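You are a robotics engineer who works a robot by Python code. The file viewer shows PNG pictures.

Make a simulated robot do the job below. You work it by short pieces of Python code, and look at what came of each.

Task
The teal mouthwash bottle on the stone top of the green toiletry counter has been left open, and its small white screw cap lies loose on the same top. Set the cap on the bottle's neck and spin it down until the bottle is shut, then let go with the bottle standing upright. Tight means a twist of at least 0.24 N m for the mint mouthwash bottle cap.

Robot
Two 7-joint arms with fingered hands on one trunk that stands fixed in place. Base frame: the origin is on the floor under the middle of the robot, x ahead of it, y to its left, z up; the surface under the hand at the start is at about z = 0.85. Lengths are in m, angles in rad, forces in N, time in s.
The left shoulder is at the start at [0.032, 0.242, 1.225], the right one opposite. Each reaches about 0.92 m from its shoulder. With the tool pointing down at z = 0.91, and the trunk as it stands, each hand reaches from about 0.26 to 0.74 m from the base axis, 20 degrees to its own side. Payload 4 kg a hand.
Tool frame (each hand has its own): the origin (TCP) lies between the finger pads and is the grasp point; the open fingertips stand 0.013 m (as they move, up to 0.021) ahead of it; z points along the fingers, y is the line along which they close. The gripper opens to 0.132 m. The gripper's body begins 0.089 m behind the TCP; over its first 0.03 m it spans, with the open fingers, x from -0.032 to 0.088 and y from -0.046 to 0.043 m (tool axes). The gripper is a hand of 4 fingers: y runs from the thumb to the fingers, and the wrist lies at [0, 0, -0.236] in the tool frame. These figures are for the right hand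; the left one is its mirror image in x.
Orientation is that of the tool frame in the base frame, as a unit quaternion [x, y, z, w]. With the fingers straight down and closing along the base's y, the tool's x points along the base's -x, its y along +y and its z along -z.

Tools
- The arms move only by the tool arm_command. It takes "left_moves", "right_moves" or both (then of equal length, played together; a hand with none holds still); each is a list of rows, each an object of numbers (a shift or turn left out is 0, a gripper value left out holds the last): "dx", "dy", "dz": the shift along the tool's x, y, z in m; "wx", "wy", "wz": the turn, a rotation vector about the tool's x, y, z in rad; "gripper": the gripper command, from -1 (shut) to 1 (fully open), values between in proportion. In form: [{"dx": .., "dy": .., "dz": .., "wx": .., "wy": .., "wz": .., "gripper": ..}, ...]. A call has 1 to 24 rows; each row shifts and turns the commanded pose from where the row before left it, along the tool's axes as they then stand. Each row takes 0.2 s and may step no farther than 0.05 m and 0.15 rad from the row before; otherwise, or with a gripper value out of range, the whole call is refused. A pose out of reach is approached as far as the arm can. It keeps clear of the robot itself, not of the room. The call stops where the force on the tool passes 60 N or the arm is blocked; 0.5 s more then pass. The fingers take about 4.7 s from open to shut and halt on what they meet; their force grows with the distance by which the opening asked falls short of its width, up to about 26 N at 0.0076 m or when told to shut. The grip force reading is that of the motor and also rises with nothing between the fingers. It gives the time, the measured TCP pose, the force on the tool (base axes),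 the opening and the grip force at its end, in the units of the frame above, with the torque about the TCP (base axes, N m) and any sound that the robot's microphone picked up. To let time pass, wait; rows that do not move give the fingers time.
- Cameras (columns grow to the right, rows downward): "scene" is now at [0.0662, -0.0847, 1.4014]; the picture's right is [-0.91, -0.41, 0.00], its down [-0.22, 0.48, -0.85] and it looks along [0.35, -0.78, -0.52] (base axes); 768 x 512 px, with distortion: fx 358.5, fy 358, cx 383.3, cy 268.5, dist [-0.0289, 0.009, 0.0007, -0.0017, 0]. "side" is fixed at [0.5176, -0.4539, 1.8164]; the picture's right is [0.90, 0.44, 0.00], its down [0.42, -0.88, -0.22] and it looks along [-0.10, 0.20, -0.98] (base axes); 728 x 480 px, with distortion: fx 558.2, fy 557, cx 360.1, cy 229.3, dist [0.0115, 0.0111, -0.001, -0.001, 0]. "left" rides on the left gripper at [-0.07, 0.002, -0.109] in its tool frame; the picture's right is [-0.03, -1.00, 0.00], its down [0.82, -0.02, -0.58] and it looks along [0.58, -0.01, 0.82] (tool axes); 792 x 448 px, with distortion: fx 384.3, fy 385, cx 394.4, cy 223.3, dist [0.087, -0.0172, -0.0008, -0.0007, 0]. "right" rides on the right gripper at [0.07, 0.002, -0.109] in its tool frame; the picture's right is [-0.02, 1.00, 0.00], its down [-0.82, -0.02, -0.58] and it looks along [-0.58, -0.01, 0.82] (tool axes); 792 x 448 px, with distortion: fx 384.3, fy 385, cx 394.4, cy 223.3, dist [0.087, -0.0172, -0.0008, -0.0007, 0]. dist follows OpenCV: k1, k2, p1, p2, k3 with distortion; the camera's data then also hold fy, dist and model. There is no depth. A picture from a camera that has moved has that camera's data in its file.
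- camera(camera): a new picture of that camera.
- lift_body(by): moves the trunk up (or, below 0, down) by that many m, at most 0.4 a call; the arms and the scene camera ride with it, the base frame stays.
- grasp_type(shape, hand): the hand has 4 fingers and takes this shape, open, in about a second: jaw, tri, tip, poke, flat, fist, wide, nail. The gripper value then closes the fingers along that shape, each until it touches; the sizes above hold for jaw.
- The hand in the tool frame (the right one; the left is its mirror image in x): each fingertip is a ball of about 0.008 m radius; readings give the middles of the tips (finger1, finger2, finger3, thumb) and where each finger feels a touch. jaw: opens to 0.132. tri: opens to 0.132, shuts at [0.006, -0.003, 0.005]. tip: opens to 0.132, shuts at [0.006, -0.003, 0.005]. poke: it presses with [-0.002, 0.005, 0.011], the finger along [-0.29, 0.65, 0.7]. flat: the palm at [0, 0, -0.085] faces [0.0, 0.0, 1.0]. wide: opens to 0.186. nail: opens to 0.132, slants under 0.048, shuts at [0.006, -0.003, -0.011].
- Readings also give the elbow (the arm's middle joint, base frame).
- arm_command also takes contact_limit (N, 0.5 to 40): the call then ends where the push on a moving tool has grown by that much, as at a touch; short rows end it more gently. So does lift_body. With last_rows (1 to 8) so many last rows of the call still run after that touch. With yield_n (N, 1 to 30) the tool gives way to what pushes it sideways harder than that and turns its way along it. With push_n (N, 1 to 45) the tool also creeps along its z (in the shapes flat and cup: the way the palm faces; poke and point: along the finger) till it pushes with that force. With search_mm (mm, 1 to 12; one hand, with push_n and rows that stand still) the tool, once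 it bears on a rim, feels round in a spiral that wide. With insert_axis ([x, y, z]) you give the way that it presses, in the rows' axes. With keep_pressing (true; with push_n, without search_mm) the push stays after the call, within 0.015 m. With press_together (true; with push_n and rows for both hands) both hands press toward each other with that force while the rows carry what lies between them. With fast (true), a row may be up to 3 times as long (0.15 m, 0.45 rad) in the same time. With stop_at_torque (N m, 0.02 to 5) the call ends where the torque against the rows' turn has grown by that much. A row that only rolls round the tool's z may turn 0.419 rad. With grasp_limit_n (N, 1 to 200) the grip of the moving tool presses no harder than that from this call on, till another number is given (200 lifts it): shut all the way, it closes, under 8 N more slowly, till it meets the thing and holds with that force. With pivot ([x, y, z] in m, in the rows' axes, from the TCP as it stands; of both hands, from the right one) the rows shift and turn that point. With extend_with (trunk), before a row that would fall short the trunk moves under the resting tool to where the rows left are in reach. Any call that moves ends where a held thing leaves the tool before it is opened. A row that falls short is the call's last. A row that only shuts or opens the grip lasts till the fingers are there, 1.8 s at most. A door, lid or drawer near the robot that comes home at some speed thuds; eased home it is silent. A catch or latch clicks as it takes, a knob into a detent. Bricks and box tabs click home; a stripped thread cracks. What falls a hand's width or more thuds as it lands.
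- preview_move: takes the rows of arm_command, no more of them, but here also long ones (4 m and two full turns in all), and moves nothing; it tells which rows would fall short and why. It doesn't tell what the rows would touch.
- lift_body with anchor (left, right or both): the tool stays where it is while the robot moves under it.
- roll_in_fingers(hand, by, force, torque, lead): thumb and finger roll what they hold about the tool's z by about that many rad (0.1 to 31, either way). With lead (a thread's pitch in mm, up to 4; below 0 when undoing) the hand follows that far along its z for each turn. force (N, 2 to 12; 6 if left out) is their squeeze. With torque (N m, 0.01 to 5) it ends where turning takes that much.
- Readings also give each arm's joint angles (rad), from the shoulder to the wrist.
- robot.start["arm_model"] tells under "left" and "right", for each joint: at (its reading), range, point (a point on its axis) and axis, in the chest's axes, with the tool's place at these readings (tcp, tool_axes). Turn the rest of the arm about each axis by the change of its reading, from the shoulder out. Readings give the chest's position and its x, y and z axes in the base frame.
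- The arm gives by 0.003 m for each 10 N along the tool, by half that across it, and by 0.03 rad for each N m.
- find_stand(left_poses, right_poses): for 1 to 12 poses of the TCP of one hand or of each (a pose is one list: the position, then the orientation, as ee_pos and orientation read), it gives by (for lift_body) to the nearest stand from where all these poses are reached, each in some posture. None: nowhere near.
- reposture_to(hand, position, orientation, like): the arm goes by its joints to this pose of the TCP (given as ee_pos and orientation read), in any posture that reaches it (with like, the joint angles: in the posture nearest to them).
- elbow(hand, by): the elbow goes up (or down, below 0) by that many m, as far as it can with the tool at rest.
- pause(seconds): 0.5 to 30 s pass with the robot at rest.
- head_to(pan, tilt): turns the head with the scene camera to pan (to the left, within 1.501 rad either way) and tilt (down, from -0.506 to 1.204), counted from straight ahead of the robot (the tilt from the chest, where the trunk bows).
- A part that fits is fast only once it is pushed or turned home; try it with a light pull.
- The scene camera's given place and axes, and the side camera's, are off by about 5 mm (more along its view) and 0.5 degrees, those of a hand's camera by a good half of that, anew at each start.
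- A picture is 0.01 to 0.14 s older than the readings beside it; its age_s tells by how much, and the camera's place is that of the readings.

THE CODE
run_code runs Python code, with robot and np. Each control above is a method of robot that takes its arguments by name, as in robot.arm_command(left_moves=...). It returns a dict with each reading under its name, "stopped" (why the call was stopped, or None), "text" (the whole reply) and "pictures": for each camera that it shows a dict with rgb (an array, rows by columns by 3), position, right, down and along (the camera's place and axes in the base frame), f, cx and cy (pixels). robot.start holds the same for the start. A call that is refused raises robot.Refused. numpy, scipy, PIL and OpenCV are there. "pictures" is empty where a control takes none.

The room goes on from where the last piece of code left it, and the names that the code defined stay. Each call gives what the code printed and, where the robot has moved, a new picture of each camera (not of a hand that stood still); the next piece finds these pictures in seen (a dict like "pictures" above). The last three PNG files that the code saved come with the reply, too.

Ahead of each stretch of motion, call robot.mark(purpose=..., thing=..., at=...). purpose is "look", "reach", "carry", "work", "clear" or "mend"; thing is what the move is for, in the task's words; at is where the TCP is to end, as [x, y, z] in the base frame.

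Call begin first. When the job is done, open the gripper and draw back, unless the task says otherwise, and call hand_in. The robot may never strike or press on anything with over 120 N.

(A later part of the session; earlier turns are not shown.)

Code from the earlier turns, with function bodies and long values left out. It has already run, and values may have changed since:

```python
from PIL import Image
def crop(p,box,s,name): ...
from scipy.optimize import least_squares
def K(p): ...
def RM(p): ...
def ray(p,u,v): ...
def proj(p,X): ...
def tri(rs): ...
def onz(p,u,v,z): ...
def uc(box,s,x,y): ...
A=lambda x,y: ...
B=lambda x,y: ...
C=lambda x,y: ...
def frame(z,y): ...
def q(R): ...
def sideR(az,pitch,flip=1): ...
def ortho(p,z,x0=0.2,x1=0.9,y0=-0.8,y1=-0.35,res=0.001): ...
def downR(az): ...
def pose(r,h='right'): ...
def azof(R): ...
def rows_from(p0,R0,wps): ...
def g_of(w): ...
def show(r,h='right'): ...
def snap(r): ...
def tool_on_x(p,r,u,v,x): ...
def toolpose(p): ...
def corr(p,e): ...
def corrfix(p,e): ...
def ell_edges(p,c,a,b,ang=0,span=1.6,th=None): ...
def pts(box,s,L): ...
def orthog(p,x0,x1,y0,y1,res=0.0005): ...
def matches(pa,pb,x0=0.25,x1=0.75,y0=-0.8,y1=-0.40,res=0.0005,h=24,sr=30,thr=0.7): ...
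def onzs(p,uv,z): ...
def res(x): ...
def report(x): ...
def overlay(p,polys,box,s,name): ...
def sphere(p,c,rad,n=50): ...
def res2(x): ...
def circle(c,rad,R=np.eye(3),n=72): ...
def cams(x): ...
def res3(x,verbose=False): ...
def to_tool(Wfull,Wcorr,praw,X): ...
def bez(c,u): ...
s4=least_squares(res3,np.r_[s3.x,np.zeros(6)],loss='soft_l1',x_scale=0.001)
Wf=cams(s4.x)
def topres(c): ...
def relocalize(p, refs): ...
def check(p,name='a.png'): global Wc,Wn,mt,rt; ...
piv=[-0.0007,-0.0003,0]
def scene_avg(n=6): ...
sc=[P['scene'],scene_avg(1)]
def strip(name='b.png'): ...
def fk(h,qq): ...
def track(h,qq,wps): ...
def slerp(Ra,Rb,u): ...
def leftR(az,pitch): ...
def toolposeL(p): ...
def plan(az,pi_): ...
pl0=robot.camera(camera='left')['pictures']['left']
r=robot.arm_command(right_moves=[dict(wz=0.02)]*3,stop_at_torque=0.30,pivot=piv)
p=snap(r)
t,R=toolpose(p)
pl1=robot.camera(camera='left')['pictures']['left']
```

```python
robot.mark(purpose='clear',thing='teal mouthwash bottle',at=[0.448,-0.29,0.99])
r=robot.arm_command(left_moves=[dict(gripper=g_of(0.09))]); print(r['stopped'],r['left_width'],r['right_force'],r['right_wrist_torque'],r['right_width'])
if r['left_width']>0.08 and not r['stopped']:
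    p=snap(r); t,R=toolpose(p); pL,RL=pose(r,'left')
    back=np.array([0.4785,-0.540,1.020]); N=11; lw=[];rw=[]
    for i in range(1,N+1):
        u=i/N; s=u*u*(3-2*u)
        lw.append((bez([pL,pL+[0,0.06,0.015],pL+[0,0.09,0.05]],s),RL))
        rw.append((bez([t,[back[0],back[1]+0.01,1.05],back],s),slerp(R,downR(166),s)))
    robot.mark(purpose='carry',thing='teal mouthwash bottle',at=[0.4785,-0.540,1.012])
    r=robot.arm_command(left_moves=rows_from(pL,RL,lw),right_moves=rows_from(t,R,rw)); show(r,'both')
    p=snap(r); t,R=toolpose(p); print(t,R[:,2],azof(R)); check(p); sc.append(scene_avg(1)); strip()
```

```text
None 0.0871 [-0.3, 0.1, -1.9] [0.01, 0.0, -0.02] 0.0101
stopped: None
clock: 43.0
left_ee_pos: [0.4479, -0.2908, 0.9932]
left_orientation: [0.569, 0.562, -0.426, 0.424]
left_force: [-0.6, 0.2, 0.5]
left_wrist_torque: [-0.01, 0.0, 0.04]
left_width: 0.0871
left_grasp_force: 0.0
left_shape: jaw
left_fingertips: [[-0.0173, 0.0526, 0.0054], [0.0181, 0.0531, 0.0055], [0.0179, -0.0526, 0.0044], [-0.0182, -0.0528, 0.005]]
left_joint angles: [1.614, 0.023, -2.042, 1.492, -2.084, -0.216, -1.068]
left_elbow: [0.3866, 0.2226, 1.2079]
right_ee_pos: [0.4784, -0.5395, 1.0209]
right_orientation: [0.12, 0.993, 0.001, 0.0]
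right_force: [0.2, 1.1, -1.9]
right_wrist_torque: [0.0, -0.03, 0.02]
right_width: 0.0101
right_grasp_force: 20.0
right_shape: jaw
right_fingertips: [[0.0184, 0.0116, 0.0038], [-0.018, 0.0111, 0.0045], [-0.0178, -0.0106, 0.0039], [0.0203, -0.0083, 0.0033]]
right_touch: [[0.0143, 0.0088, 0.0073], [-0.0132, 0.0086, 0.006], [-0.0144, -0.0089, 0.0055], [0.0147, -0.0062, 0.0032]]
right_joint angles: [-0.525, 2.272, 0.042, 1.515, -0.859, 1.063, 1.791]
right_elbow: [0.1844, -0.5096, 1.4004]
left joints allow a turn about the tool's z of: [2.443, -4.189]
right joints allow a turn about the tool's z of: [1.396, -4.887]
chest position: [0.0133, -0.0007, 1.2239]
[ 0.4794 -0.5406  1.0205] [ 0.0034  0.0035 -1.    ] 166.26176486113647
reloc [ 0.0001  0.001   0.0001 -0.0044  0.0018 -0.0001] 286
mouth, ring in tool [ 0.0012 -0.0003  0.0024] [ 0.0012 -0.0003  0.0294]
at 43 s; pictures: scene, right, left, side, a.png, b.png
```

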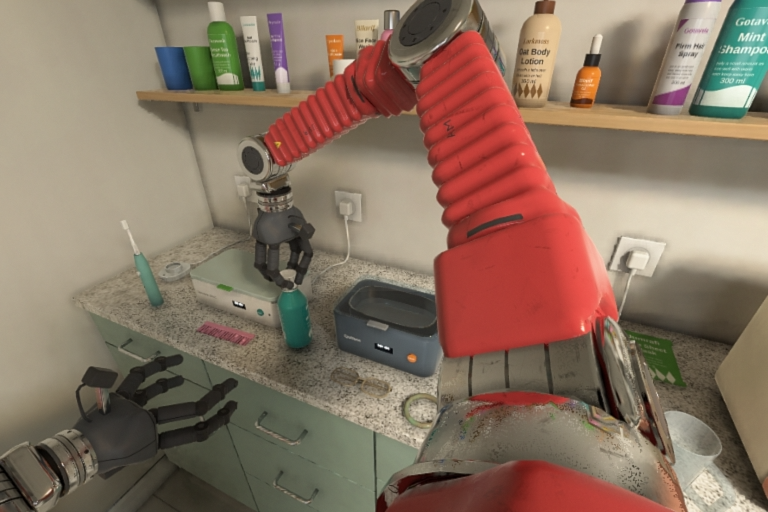

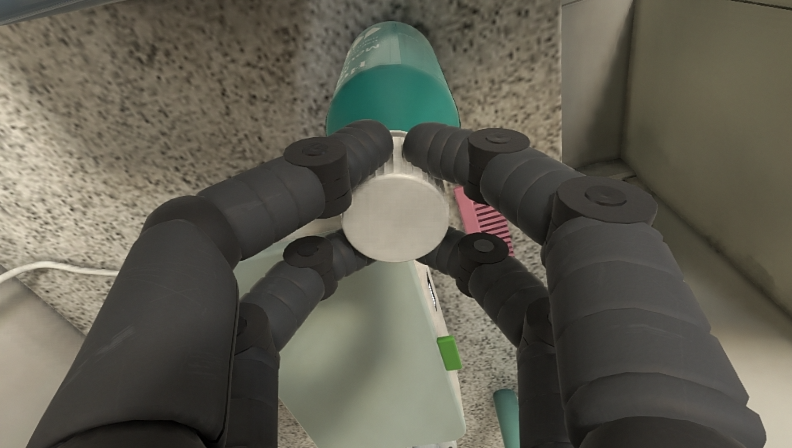

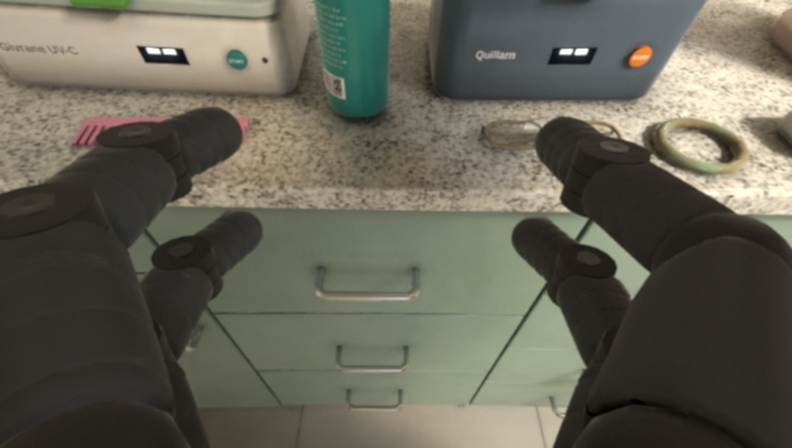

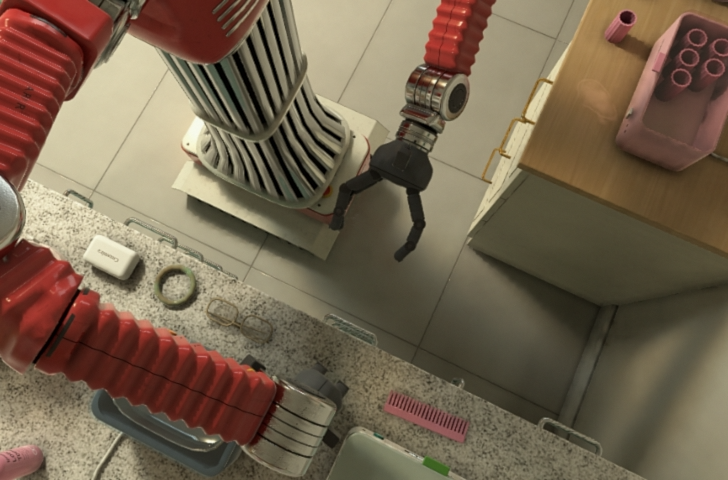

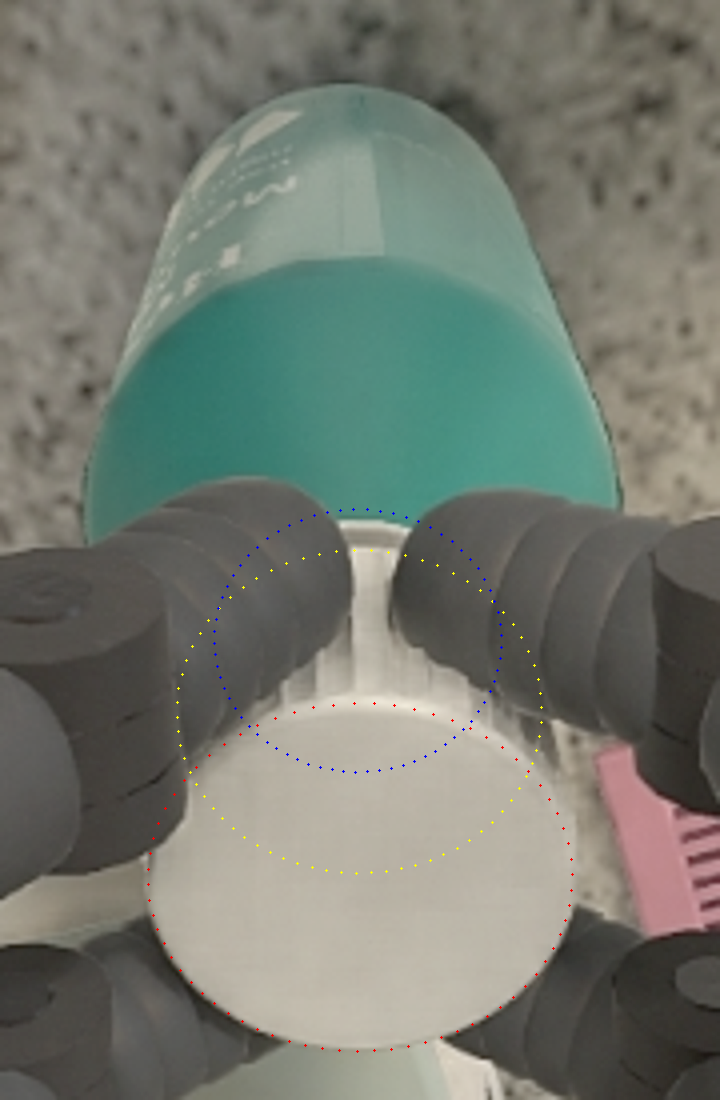

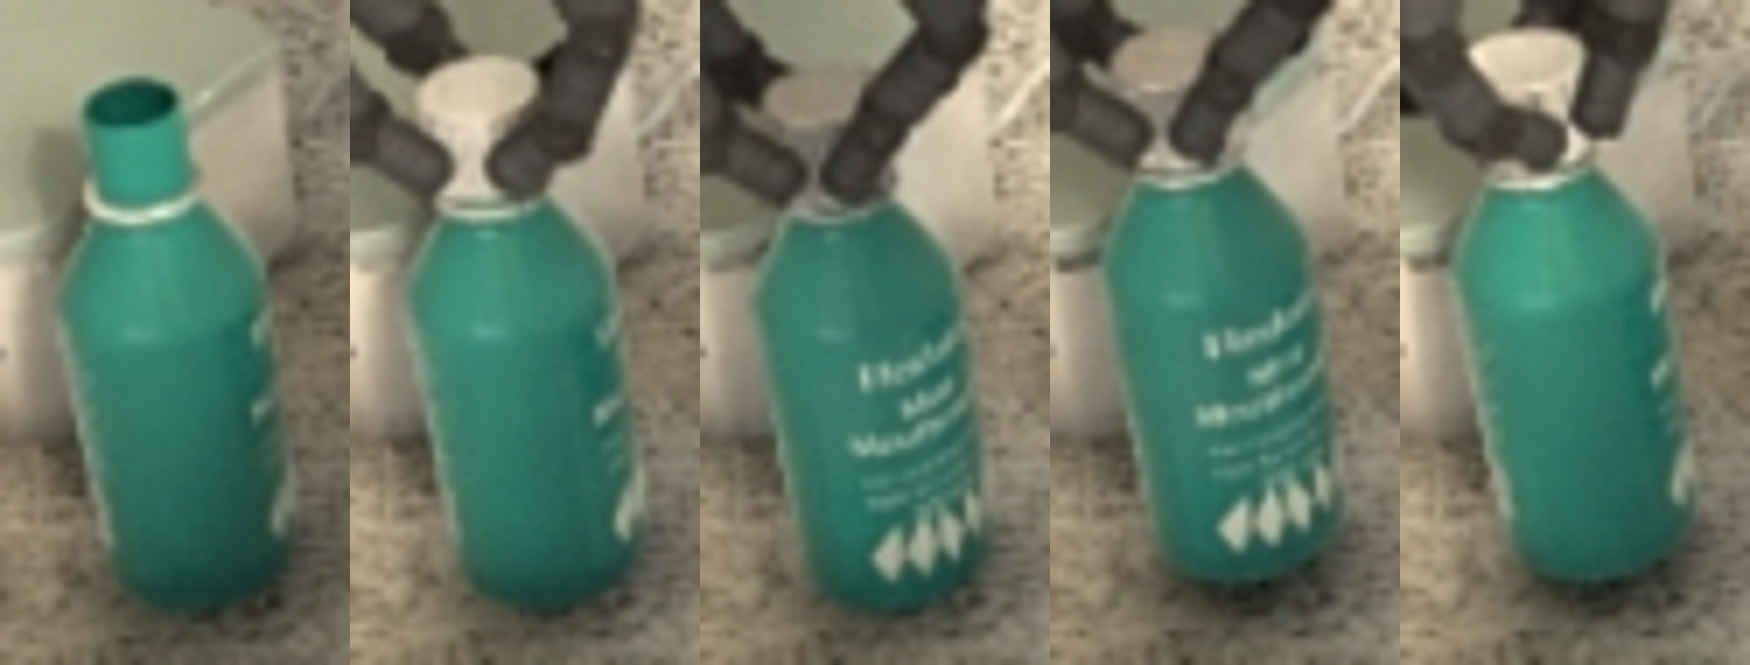

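```python
r=robot.arm_command(right_moves=[dict(dz=0.003)]*2+[dict(dz=0.002)]*4,contact_limit=3); print(r['stopped'],r['right_ee_pos'],r['right_force'])
if r['right_ee_pos'][2]<1.0145 and (r['stopped'] or r['right_force'][2]>-0.5):
    robot.mark(purpose='clear',thing='teal mouthwash bottle',at=[0.45,-0.51,1.13])
    r=robot.arm_command(right_moves=[dict(gripper=g_of(0.046))]); print(r['stopped'],r['right_width'],r['right_force'],r.get('right_touch'))
    if r['right_width']>0.038:
        t,R=pose(r); N=8
        w=[(bez([t,t+[0,0,0.07],t+[0,0,0.10],[0.445,-0.52,1.13]],(lambda u:u*u*(3-2*u))(i/N)),R,g_of(0.09)) for i in range(1,N+1)]
        r=robot.arm_command(right_moves=rows_from(t,R,w)); show(r)
        p=snap(r); crop(p,(270,0,490,220),4,'a.png'); crop(scene_avg(4),(220,260,340,370),8,'b.png')
```

```text
stopped in row 5 (right hand): the force on the tool changed by as much as was asked; the commanded pose now lies on the row's line, as far along as the tool got [0.4783, -0.5393, 1.0121] [-0.4, 0.1, -1.0]
None 0.0472 [-1.3, 0.1, 0.3] None
stopped: None
clock: 47.8
right_ee_pos: [0.4449, -0.5191, 1.1305]
right_orientation: [0.12, 0.993, 0.001, 0.0]
right_force: [-0.8, -1.7, 0.2]
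right_wrist_torque: [0.02, 0.0, -0.05]
right_width: 0.087
right_grasp_force: 0.0
right_shape: jaw
right_fingertips: [[0.0182, 0.0521, 0.0042], [-0.0187, 0.053, 0.0054], [-0.0178, -0.0531, 0.0051], [0.0184, -0.0536, 0.0056]]
right_joint angles: [-0.223, 2.316, -0.01, 1.604, -0.829, 1.267, 1.827]
right_elbow: [0.1267, -0.5023, 1.4463]
right joints allow a turn about the tool's z of: [1.396, -5.061]
chest position: [0.0134, -0.0005, 1.2236]
at 48 s; pictures: scene, right, side, a.png, b.png
```

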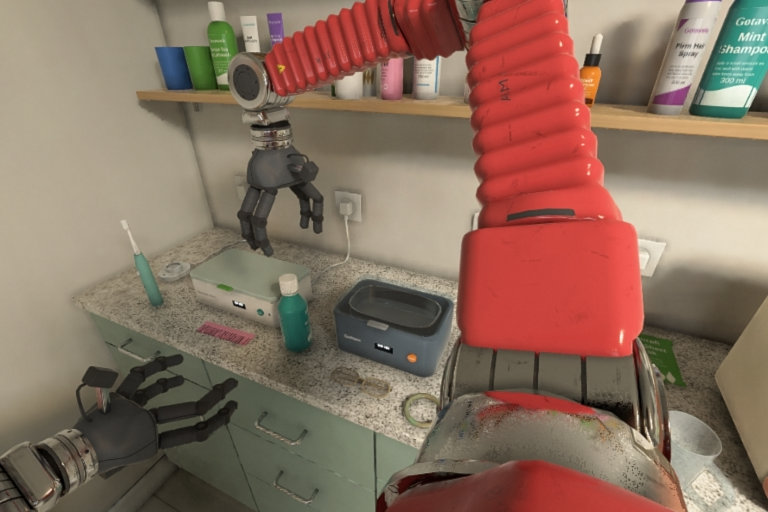

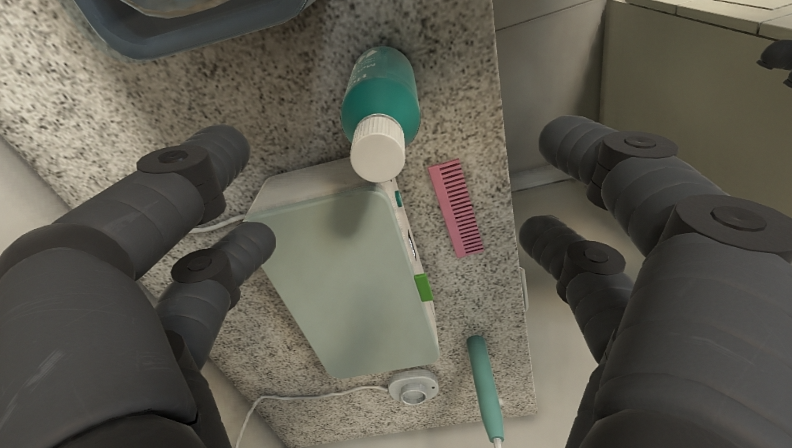

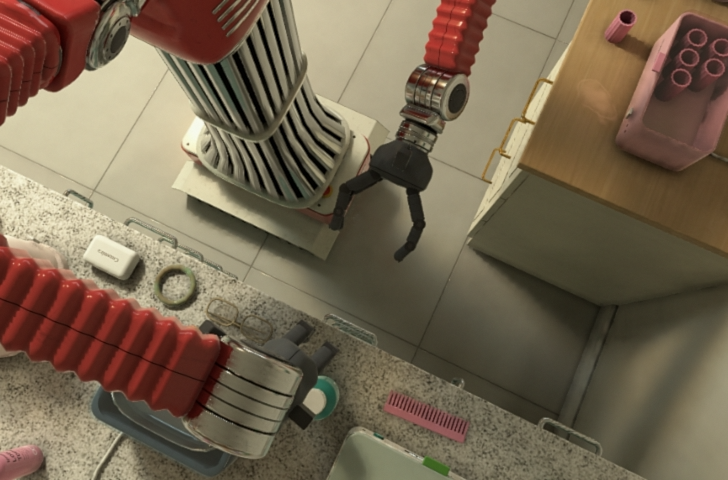

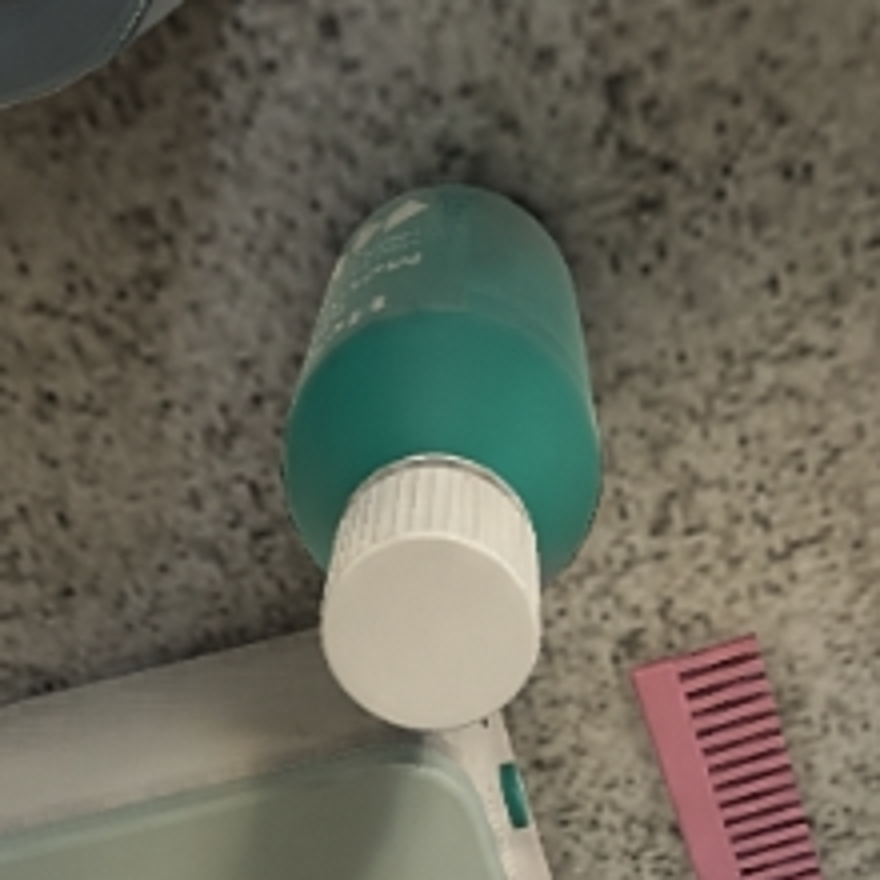

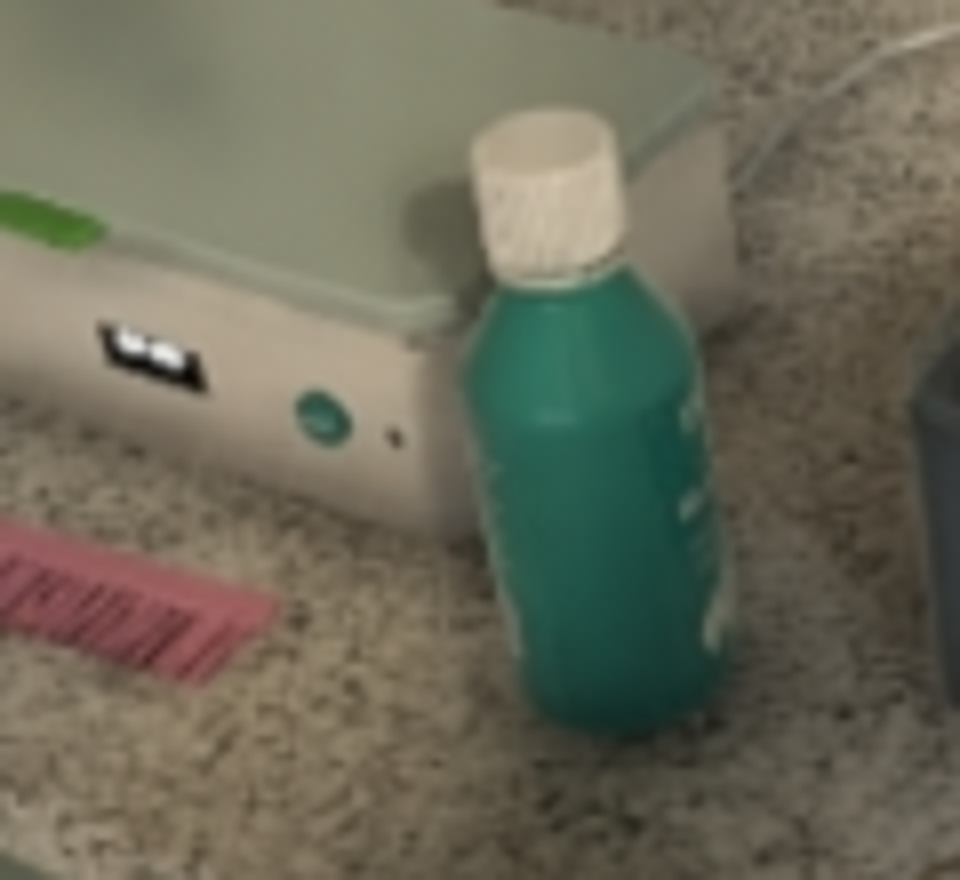

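```python
Wn=relocalize(p,Wf)
top2=pts((270,0),4,[(321,628),(333,675),(372,716),(430,731),(490,713),(530,670),(541,626),(520,572),(475,541),(430,533),(380,543),(338,576)])
ring2=pts((270,0),4,[(432,453),(400,459),(470,461),(500,479),(520,500)])
def f(x): return np.r_[(np.linalg.norm(onzs(Wn,top2,x[2])[:,:2]-x[:2],axis=1)-0.0167)/0.0003,(x[:2]-[0.4795,-0.5398])/0.0007]
x=least_squares(f,[0.479,-0.54,1.02],x_scale=0.001).x; print('cap top',x,'mouth z',s4.x[13],'ring z',s4.x[15],'cap height',s4.x[9]-s4.x[6])
overlay(p,[(proj(Wn,circle(x,0.0167)),(255,0,0)),(proj(Wn,circle(x-[0,0,0.027],0.0169)),(0,0,255))],(335,100,425,195),9,'a.png')
```

```text
reloc [ 0.0003  0.0009  0.0008 -0.0029 -0.0001 -0.0002] 466
cap top [ 0.4791 -0.539   1.0212] mouth z 1.0181681740975859 ring z 0.9911794737340559 cap height 0.026927443632121295
at 48 s; pictures: a.png
```

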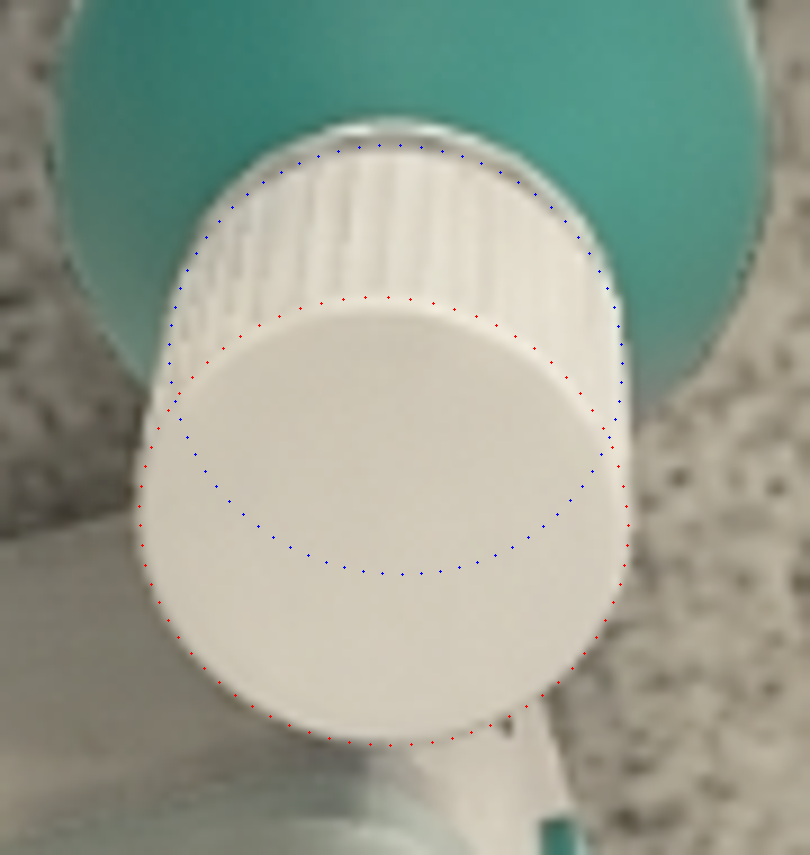

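Request:
hand_in()

```text
Handed in.
```

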